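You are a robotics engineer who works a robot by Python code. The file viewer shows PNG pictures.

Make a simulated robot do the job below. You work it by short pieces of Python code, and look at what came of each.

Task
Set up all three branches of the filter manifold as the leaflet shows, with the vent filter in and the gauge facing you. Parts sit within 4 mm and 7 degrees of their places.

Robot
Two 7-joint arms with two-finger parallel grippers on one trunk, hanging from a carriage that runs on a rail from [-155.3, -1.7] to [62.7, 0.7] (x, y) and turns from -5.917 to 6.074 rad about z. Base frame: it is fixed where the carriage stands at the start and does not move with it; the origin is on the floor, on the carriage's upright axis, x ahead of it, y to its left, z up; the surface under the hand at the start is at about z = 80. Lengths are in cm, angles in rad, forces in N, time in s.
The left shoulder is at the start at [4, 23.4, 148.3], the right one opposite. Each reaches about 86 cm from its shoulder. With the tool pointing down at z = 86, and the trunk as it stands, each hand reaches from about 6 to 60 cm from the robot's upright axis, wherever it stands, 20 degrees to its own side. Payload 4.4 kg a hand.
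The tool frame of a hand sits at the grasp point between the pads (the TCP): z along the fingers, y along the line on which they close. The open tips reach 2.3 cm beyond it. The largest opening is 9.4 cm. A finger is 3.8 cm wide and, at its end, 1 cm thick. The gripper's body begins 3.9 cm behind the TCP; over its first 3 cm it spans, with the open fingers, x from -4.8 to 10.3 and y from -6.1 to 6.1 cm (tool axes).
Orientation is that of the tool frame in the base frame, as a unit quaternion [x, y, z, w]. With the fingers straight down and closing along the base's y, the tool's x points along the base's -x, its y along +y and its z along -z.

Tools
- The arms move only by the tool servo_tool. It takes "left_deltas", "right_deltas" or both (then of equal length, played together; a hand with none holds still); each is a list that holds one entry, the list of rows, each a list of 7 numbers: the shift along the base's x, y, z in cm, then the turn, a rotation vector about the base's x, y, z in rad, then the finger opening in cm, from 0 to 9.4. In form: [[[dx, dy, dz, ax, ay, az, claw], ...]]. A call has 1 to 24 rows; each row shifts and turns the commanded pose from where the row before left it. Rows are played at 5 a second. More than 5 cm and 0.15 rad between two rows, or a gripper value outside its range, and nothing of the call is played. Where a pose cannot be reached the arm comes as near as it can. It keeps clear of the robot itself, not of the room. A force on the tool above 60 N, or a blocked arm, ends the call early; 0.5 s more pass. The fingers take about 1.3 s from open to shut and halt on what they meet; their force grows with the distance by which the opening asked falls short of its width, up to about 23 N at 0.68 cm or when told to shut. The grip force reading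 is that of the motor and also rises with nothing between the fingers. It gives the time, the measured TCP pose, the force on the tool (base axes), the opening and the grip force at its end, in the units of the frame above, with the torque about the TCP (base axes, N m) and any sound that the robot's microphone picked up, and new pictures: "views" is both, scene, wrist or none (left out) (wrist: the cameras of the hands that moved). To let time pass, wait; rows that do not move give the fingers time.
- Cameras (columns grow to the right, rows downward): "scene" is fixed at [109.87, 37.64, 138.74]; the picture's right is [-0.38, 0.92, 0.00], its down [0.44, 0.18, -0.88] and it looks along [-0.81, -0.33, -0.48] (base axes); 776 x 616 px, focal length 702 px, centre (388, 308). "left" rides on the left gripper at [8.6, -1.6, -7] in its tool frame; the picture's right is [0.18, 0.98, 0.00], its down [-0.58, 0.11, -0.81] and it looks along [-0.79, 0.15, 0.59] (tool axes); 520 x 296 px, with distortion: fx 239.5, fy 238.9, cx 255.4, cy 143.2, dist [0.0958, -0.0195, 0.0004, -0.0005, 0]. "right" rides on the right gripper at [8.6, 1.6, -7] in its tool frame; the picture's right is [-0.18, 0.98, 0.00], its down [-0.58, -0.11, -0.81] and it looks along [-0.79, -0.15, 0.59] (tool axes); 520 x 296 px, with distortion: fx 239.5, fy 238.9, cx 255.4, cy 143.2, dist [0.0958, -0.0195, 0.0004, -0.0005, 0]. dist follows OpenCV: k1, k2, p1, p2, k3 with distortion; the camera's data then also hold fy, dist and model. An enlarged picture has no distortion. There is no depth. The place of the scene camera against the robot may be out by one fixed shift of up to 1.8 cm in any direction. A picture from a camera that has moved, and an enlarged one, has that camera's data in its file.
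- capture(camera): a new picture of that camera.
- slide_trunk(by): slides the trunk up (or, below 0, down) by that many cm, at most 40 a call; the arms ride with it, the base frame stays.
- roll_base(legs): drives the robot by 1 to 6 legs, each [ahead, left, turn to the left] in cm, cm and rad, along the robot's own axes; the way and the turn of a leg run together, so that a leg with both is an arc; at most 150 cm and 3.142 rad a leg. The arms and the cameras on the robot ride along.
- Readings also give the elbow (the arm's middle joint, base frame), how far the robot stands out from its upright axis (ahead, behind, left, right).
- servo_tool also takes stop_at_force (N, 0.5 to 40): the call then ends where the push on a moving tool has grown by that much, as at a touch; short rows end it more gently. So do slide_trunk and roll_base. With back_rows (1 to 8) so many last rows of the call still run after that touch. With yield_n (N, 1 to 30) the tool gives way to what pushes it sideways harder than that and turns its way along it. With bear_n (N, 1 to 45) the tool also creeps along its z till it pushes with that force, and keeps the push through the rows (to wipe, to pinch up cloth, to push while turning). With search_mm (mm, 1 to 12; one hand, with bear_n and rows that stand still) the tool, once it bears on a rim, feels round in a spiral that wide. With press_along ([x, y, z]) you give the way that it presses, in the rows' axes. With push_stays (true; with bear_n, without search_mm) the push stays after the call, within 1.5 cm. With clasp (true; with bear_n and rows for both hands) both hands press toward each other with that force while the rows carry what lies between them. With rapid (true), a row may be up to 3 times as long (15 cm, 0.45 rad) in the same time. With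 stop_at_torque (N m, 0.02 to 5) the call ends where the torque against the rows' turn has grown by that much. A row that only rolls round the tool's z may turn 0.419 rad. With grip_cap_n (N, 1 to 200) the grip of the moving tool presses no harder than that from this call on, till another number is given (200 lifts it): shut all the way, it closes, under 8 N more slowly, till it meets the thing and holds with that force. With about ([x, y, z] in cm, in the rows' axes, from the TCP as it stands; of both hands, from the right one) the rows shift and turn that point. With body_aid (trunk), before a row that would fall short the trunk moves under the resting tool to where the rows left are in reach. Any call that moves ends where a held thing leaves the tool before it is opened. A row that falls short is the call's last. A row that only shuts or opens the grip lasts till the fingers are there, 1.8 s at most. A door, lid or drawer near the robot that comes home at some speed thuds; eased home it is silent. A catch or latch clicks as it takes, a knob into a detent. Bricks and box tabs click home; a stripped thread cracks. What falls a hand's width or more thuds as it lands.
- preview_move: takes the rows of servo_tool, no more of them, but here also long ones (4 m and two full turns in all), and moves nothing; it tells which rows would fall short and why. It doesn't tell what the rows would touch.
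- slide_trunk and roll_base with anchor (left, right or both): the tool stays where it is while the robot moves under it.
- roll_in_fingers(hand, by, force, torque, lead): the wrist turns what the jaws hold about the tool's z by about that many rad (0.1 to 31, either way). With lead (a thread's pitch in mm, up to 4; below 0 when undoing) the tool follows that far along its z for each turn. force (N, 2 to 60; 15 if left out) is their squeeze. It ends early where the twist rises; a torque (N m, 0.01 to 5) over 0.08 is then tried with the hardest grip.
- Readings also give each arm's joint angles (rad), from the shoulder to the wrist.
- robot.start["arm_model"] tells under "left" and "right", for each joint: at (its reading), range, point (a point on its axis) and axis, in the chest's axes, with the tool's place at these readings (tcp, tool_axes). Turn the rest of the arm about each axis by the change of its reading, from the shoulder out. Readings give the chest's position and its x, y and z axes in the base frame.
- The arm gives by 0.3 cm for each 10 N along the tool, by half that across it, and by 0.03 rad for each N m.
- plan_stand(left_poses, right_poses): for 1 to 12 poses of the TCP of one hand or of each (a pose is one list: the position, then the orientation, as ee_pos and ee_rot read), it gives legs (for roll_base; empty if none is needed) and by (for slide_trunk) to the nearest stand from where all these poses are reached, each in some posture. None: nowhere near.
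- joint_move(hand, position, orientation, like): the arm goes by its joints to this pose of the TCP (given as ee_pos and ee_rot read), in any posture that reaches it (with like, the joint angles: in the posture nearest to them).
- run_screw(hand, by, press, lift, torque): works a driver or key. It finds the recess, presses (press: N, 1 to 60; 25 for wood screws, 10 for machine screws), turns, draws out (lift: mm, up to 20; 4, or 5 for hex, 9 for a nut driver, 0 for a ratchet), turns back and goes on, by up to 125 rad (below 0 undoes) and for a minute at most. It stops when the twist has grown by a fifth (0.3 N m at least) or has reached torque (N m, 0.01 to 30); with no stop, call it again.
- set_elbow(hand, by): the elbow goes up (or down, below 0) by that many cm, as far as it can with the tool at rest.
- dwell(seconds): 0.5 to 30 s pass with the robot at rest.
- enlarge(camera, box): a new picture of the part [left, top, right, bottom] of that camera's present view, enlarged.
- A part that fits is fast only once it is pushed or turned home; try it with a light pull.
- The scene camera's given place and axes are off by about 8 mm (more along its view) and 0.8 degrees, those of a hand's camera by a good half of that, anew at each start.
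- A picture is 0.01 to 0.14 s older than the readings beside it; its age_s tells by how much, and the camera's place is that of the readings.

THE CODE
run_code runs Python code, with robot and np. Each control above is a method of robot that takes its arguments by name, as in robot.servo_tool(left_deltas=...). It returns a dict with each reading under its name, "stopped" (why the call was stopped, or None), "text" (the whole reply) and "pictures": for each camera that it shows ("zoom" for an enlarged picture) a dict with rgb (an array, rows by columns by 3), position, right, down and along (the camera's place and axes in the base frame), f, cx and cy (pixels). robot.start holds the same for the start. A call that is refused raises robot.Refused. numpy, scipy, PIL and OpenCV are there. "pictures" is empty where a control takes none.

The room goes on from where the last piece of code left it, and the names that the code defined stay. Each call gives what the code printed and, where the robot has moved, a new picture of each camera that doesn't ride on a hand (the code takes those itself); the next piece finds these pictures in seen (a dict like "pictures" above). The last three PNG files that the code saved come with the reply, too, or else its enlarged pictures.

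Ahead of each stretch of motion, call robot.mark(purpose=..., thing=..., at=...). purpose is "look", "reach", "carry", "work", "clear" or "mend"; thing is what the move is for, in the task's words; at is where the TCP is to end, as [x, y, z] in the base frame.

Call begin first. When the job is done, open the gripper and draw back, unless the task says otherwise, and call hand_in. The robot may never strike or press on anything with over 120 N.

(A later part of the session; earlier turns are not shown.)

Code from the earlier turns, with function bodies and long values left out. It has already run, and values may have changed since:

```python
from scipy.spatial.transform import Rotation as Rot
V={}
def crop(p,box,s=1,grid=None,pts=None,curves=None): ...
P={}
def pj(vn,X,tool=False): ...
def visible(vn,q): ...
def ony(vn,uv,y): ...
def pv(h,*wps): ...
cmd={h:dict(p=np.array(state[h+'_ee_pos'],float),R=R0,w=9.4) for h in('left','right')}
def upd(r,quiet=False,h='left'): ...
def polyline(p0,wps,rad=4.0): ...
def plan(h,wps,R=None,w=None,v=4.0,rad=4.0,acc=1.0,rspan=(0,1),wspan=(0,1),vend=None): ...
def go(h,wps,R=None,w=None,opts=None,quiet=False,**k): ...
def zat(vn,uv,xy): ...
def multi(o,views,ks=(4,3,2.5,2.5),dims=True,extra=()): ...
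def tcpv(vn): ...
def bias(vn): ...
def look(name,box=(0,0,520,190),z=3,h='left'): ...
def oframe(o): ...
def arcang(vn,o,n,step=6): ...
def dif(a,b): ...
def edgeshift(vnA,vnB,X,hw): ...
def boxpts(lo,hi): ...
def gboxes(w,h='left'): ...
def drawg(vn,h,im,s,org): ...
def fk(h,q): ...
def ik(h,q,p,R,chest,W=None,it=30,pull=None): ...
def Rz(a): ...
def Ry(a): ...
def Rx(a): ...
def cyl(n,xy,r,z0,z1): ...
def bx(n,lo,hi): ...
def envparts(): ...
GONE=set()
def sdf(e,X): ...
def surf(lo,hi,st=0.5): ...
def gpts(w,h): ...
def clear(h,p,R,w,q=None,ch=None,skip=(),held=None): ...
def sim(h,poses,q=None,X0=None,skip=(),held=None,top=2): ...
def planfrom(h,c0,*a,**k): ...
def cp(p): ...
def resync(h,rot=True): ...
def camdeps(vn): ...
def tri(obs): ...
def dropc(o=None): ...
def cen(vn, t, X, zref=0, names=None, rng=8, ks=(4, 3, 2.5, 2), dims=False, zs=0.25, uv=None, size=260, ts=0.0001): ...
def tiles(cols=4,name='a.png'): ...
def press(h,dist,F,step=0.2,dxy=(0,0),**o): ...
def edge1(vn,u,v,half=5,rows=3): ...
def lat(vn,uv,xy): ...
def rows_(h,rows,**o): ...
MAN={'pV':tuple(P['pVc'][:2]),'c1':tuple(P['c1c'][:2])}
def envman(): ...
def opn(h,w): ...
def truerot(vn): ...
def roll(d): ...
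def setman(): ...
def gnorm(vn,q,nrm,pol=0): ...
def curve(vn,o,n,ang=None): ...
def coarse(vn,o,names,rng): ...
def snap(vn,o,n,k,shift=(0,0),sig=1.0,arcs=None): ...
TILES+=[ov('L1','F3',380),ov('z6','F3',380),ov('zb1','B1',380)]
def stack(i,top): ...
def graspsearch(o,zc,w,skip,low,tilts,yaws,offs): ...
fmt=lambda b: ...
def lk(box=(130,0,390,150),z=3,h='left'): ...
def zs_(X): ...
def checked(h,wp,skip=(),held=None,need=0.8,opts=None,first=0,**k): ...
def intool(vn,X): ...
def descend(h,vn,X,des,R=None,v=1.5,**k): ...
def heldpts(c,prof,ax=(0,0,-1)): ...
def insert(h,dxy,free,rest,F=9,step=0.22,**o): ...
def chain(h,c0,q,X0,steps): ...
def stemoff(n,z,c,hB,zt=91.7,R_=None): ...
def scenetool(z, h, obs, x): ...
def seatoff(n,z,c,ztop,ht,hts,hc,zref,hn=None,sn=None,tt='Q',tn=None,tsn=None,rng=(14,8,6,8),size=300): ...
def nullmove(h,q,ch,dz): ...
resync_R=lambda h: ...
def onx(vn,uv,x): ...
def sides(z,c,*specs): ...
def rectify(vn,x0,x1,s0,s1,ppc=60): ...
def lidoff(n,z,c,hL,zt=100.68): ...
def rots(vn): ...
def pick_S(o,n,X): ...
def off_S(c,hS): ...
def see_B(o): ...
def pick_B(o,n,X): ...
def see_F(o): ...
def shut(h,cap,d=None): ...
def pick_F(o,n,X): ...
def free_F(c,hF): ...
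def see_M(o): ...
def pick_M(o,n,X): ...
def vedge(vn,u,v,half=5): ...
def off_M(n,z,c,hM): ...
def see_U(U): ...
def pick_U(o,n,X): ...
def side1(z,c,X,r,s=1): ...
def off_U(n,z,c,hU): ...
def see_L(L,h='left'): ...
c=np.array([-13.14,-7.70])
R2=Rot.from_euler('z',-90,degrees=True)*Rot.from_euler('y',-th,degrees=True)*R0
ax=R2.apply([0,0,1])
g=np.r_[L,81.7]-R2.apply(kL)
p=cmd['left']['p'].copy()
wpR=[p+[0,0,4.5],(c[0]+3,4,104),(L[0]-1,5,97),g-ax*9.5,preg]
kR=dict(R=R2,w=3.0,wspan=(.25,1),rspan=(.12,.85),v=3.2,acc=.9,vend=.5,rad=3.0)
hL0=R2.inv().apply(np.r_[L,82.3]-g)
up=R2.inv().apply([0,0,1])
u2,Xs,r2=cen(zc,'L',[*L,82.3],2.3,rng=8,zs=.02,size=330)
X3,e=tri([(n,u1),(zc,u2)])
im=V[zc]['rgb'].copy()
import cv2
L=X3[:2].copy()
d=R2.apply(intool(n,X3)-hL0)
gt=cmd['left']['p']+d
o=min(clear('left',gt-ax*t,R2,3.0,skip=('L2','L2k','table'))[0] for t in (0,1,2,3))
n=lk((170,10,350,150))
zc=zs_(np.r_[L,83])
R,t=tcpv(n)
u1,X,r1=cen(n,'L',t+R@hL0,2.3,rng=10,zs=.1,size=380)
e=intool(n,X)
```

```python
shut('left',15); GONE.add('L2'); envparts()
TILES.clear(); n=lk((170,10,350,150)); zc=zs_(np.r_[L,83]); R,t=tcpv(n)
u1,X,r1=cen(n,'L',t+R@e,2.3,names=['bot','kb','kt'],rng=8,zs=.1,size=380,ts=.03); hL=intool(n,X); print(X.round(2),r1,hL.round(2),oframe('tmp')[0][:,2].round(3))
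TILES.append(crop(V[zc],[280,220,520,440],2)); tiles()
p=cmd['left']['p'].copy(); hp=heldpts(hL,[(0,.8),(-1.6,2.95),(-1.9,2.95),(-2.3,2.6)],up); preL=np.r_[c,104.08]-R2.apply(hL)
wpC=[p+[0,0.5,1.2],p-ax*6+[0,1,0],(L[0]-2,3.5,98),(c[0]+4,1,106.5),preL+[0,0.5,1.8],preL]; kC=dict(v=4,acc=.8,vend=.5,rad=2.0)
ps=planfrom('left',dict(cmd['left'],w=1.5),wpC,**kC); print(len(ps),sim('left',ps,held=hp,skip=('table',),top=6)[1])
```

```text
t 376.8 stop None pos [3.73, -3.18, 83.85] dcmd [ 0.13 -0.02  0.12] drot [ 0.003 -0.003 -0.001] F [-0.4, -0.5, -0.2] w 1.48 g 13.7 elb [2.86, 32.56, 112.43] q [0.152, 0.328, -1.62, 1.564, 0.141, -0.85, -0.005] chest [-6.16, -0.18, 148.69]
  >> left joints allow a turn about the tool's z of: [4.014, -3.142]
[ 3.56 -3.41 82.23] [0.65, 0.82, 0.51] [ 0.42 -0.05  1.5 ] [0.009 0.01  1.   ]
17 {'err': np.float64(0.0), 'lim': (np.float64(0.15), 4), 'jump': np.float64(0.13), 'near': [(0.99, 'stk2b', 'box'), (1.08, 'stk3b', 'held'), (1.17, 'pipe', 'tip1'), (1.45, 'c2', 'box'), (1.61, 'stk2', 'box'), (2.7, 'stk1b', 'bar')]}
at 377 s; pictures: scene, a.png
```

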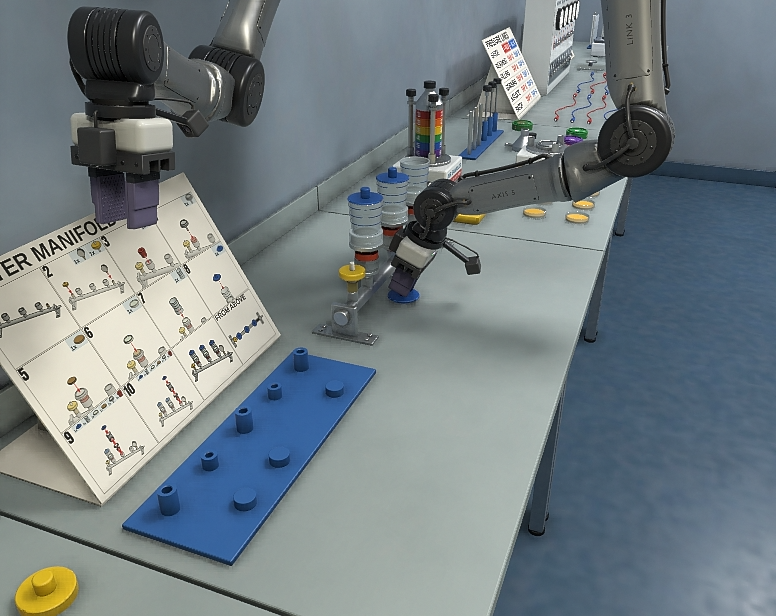

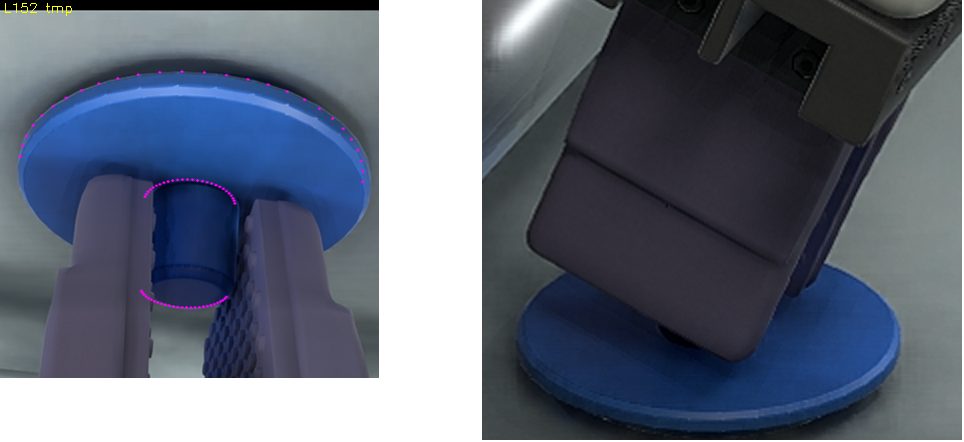

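```python
hL=np.array([hL[0],-0.02,hL[2]]); preL=np.r_[c,104.08]-R2.apply(hL); wpC[-2:]=[preL+[0,0.5,1.8],preL]
robot.mark(purpose='carry',thing='lid onto the funnel of branch 3',at=(preL-[0,0,1.6]).round(1).tolist())
r=checked('left',wpC,held=hp,skip=('table',),**kC)
TILES.clear(); n=lk((170,0,350,150)); z=zs_(np.r_[c,101.5]); lidoff(n,z,c,hL); tiles()
```

```text
plan 17 rows lim 0.15 4 err 0.0 [(0.99, 'stk2b', 'box'), (1.08, 'stk3b', 'held'), (1.17, 'pipe', 'tip1')]
t 380.5 stop None pos [-13.2, -7.48, 105.75] dcmd [-0.08  0.05  0.12] drot [ 0.003 -0.003 -0.001] F [0.2, -0.5, -1.5] w 1.48 g 13.6 elb [-7.95, 29.63, 112.02] q [-0.134, 0.25, -1.798, 2.152, -0.257, -1.553, 0.136] chest [-6.12, -0.09, 148.55]
  >> left joints allow a turn about the tool's z of: [2.618, -4.014]
hand only [ 0.01 -0.08 -1.74] | both [-0.   -0.03 -1.68] [array([ 0.3, -1.3]), array([-0.2, -0.6])] [array([ 0.1, -0.3]), array([ 0.1, -0.1])] seat [-13.15  -7.74 100.7 ] held [0.35 0.   1.56] [0.49] [0.84, 0.69] [0.49, 0.51] [0.64, 0.46]
scene lid, rim [(-0.004, 2.939), (-0.048, 2.885)]
at 381 s; pictures: scene, a.png
```

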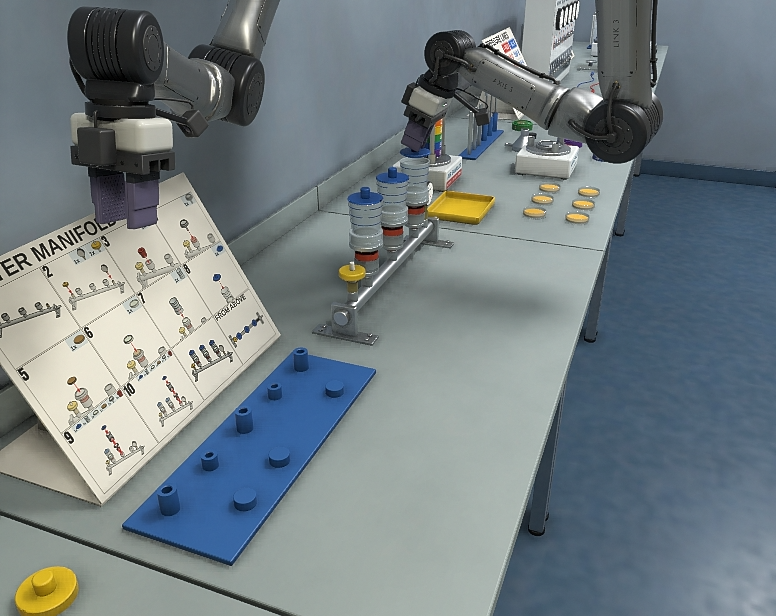

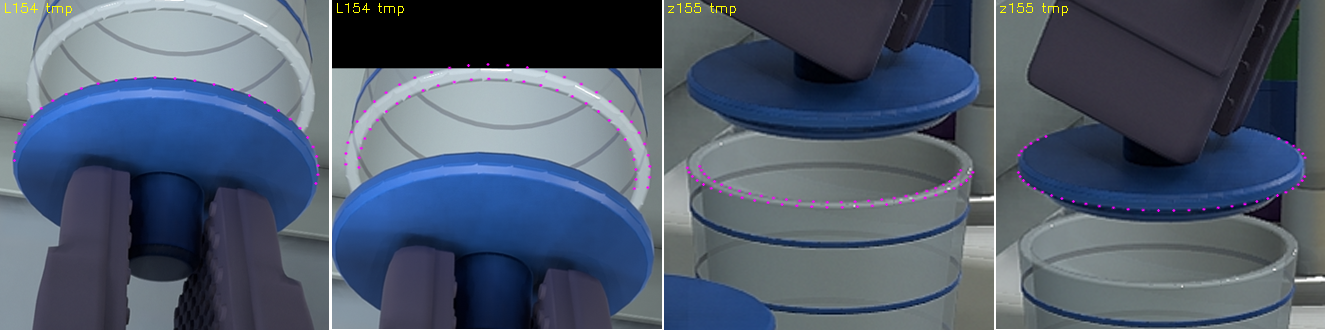

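```python
r=insert('left',[0.0,-0.04],0.8,1.3,F=6,step=.12)
TILES.clear(); n=lk((170,0,350,150)); z=zs_(np.r_[c,101.5])
TILES.append(crop(V[z],[260,210,520,420],2)); TILES.append(V[n]['rgb']); tiles()
print('knob top',(np.array(r['left_ee_pos'])+R2.apply(hL)).round(2))
```

```text
t 383.5 stop stopped in row 12 (left hand): the force on the tool changed by as much as was asked; the commanded pose now lies on the row's line, as far along as the tool got pos [-13.1, -7.58, 104.12] dcmd [ 0.02 -0.01  0.59] drot [ 0.003 -0.003 -0.001] F [1.3, 1.0, 0.6] w 1.48 g 14.3 elb [-7.85, 30.23, 112.09] q [-0.129, 0.258, -1.789, 2.112, -0.251, -1.504, 0.143] chest [-6.13, -0.08, 148.54]
  >> left joints allow a turn about the tool's z of: [2.618, -4.014]
  >> stopped in row 12 (left hand): the force on the tool changed by as much as was asked; the commanded pose now lies on the row's line, as far along as the tool got
went down 1.63 T [-0.03, 0.03, 0.02]
knob top [-13.12  -7.75 102.57]
at 384 s; pictures: scene, a.png
```

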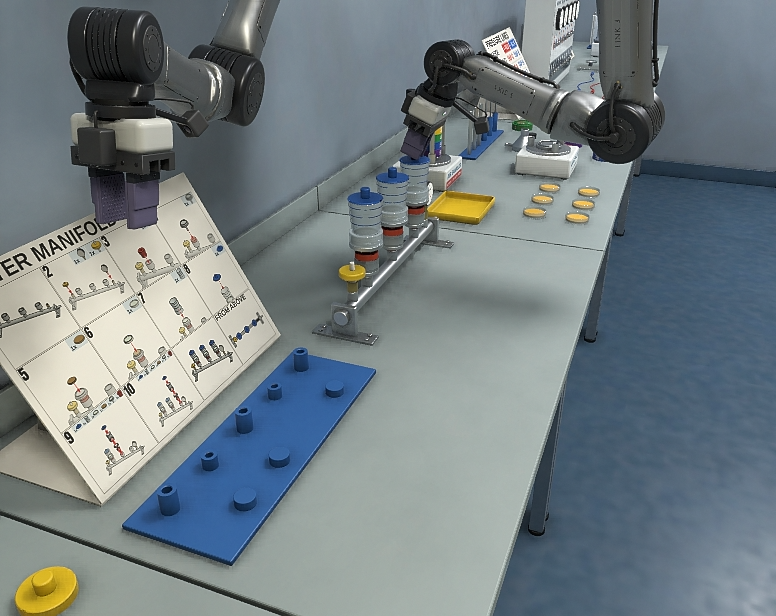

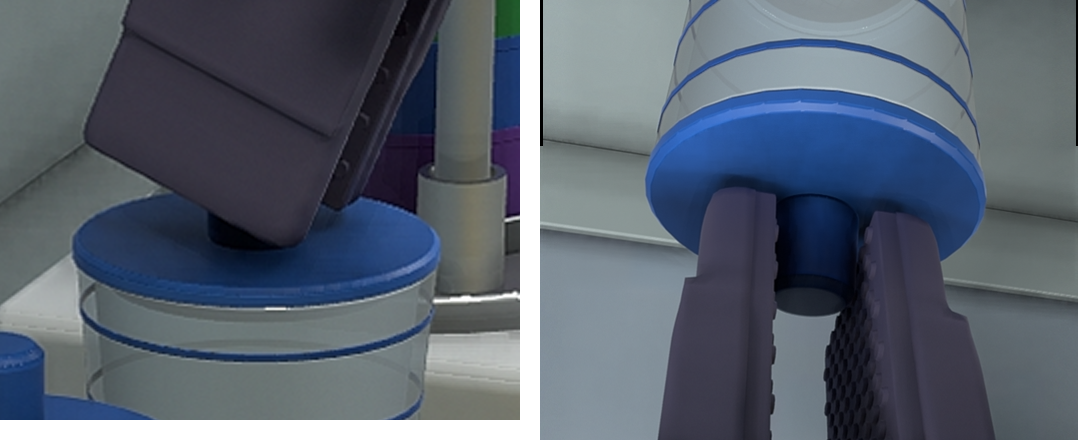

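```python
stack(3,101.1); cyl('stk3k',c,.8,101,102.7)
p=cmd['left']['p'].copy(); wp=[p-ax*3.6,(c[0]+0.5,1,106.5),(c[0]+2,12,100)]; k=dict(v=3.5,acc=.8,vend=.7,rad=2.0)
ps=planfrom('left',dict(cmd['left'],w=3.4),wp,**k); q,i=sim('left',ps,top=4); print(len(ps),q.round(2),i)
assert i['err']<0.002 and i['lim'][0]>0.05
robot.mark(purpose='clear',thing='lid of branch 3',at=[float(x) for x in np.round(wp[-1],1)])
opn('left',3.4)
r=checked('left',wp,need=0.2,**k)
nf=lk((0,0,520,296),z=1)
```

```text
11 [-0.02  0.84 -1.86  2.29 -0.32 -1.1   0.24] {'err': np.float64(0.0), 'lim': (np.float64(0.16), 4), 'jump': np.float64(0.11), 'near': [(0.7, 'stk3b', 'tip-1'), (0.86, 'stk3k', 'tip-1'), (6.34, 'stk2b', 'tip1'), (6.95, 'Gs', 'tip-1')]}
t 384.5 stop None pos [-13.1, -7.58, 104.11] dcmd [ 0.    0.   -0.01] drot [ 0.003 -0.003 -0.001] F [-0.1, 0.7, -0.7] w 3.39 g 0.0 elb [-7.85, 30.23, 112.09] q [-0.129, 0.258, -1.789, 2.112, -0.251, -1.503, 0.143] chest [-6.12, -0.08, 148.55]
  >> left joints allow a turn about the tool's z of: [2.618, -4.014]
plan 11 rows lim 0.16 4 err 0.0 [(0.7, 'stk3b', 'tip-1'), (0.86, 'stk3k', 'tip-1'), (6.34, 'stk2b', 'tip1')]
t 387.2 stop None pos [-11.13, 12.24, 100.02] dcmd [0.01 0.24 0.02] drot [ 0.001 -0.001  0.002] F [-0.1, -0.7, -0.5] w 3.39 g 0.0 elb [-3.56, 49.34, 121.33] q [-0.012, 0.843, -1.859, 2.276, -0.321, -1.087, 0.243] chest [-6.32, -0.04, 148.75]
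  >> left joints allow a turn about the tool's z of: [3.84, -4.189]
at 387 s; pictures: scene, 869_zoom.png
```

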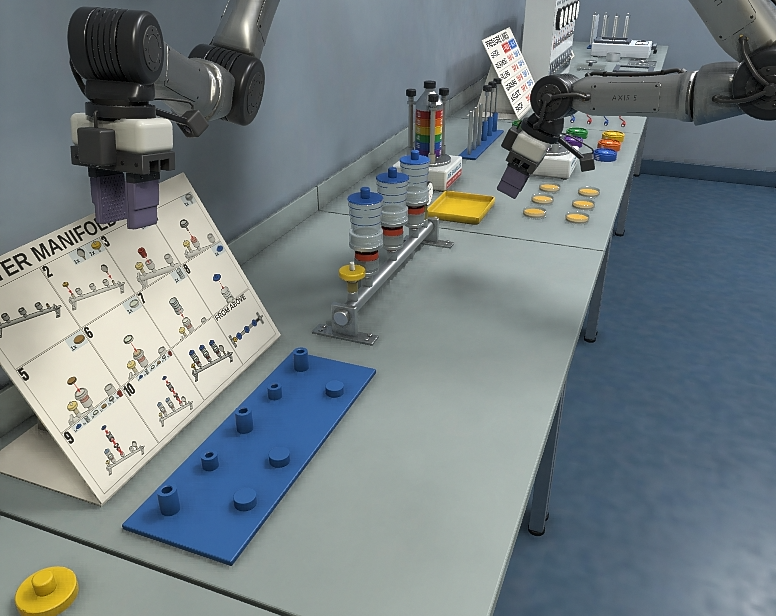

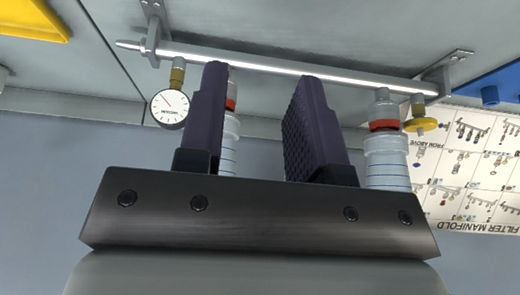

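```python
from PIL import Image
a=robot.enlarge(camera='scene',box=[300,140,480,350])['pictures']['zoom']['rgb']
b=robot.enlarge(camera='scene',box=[0,170,290,500])['pictures']['zoom']['rgb']
c1=robot.enlarge(camera='left',box=[120,30,260,150])['pictures']['zoom']['rgb'][::-1,::-1]
c2=robot.enlarge(camera='left',box=[340,70,520,240])['pictures']['zoom']['rgb'][::-1,::-1]
Image.fromarray(a).save('f1.png'); Image.fromarray(b).save('f2.png')
Image.fromarray(np.hstack([c2,c1]) if c1.shape[0]==c2.shape[0] else c1).save('f3.png')
for i in (1,2,3):
    xy=MAN['c%d'%i]; z=zs_(np.r_[xy,100]); TILES.clear()
    u,X,r=cen(z,'L',np.r_[xy,102.58],2.3,rng=6,zs=.02,size=300,ts=.03); print('lid',i,(X-np.r_[xy,102.58]).round(2),r,oframe('tmp')[0][:,2].round(3))
```

```text
lid 1 [-0.15 -0.1   0.  ] [0.42, 0.53, 0.23, 0.49] [0.002 0.    1.   ]
lid 2 [-0.07  0.03  0.  ] [0.52, 0.49, 0.25, 0.49] [ 0.005 -0.001  1.   ]
lid 3 [-0.06 -0.09  0.  ] [0.35, 0.51, 0.22, 0.51] [ 0.008 -0.     1.   ]
at 387 s; pictures: f1.png, f2.png, f3.png
```

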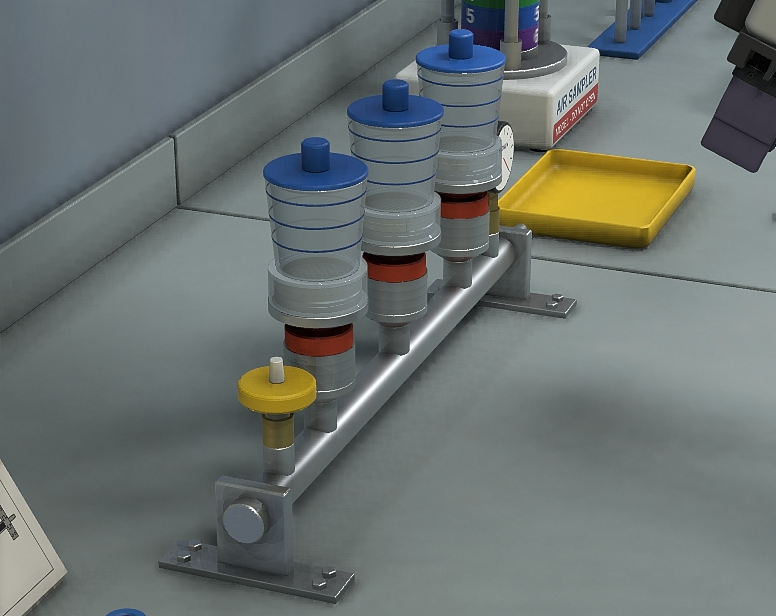

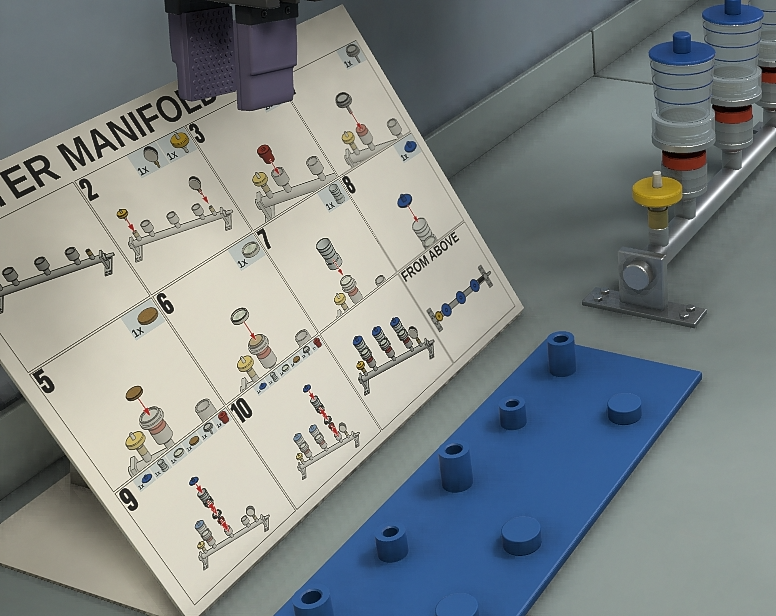

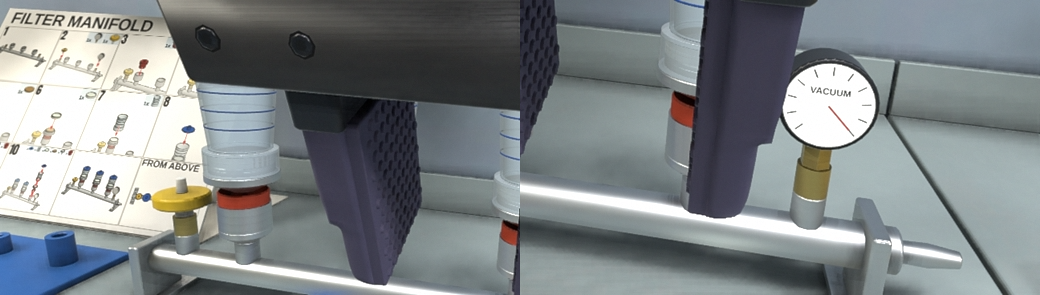

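```python
gc=np.array([-19.13,-6.66,92.4])
z=zs_(gc); n=lk((135,70,215,150),z=3)
im=V[z]['rgb'].copy(); im2=V[n]['rgb'].copy()
a=np.linspace(0,2*np.pi,40,endpoint=False)
outs=[]
for yaw in (-7,0,7):
    e1=Rot.from_euler('z',yaw+0.5,degrees=True).apply([1,0,0]); ctr=np.array([-19.13,-7.76,92.4])+1.1*np.cross([0,0,1],e1)
    pts=ctr+2.25*(np.cos(a)[:,None]*e1+np.sin(a)[:,None]*np.array([0,0,1]))
    k=cv2.resize(im[230:390,320:450],None,fx=3,fy=3,interpolation=cv2.INTER_CUBIC)
    for X in pts:
        u,v=pj(z,X)[0]; cv2.circle(k,(int((u-320+.5)*3),int((v-230+.5)*3)),1,(255,0,255),-1)
    cv2.putText(k,str(yaw),(5,20),0,.7,(255,255,0),2); outs.append(k)
Image.fromarray(np.hstack(outs)).save('g.png')
print(P['c_G_dial'],P['c_G_fr'],P['c_G_bk'])
```

```text
[1.1  2.25] [0.95 2.42] [-0.95  2.42]
at 387 s; pictures: g.png
```

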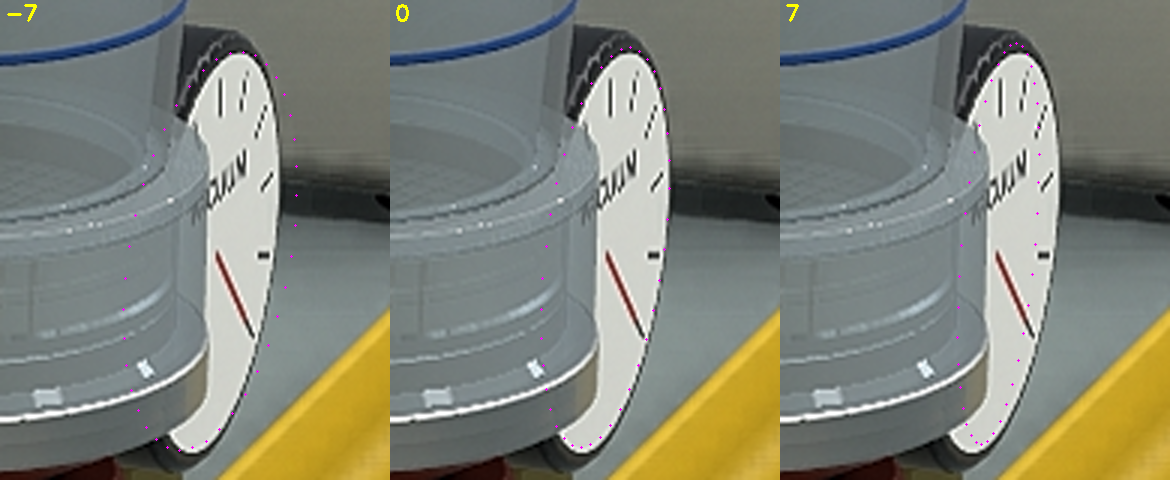

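Request:
hand_in()

```text
Handed in.
```

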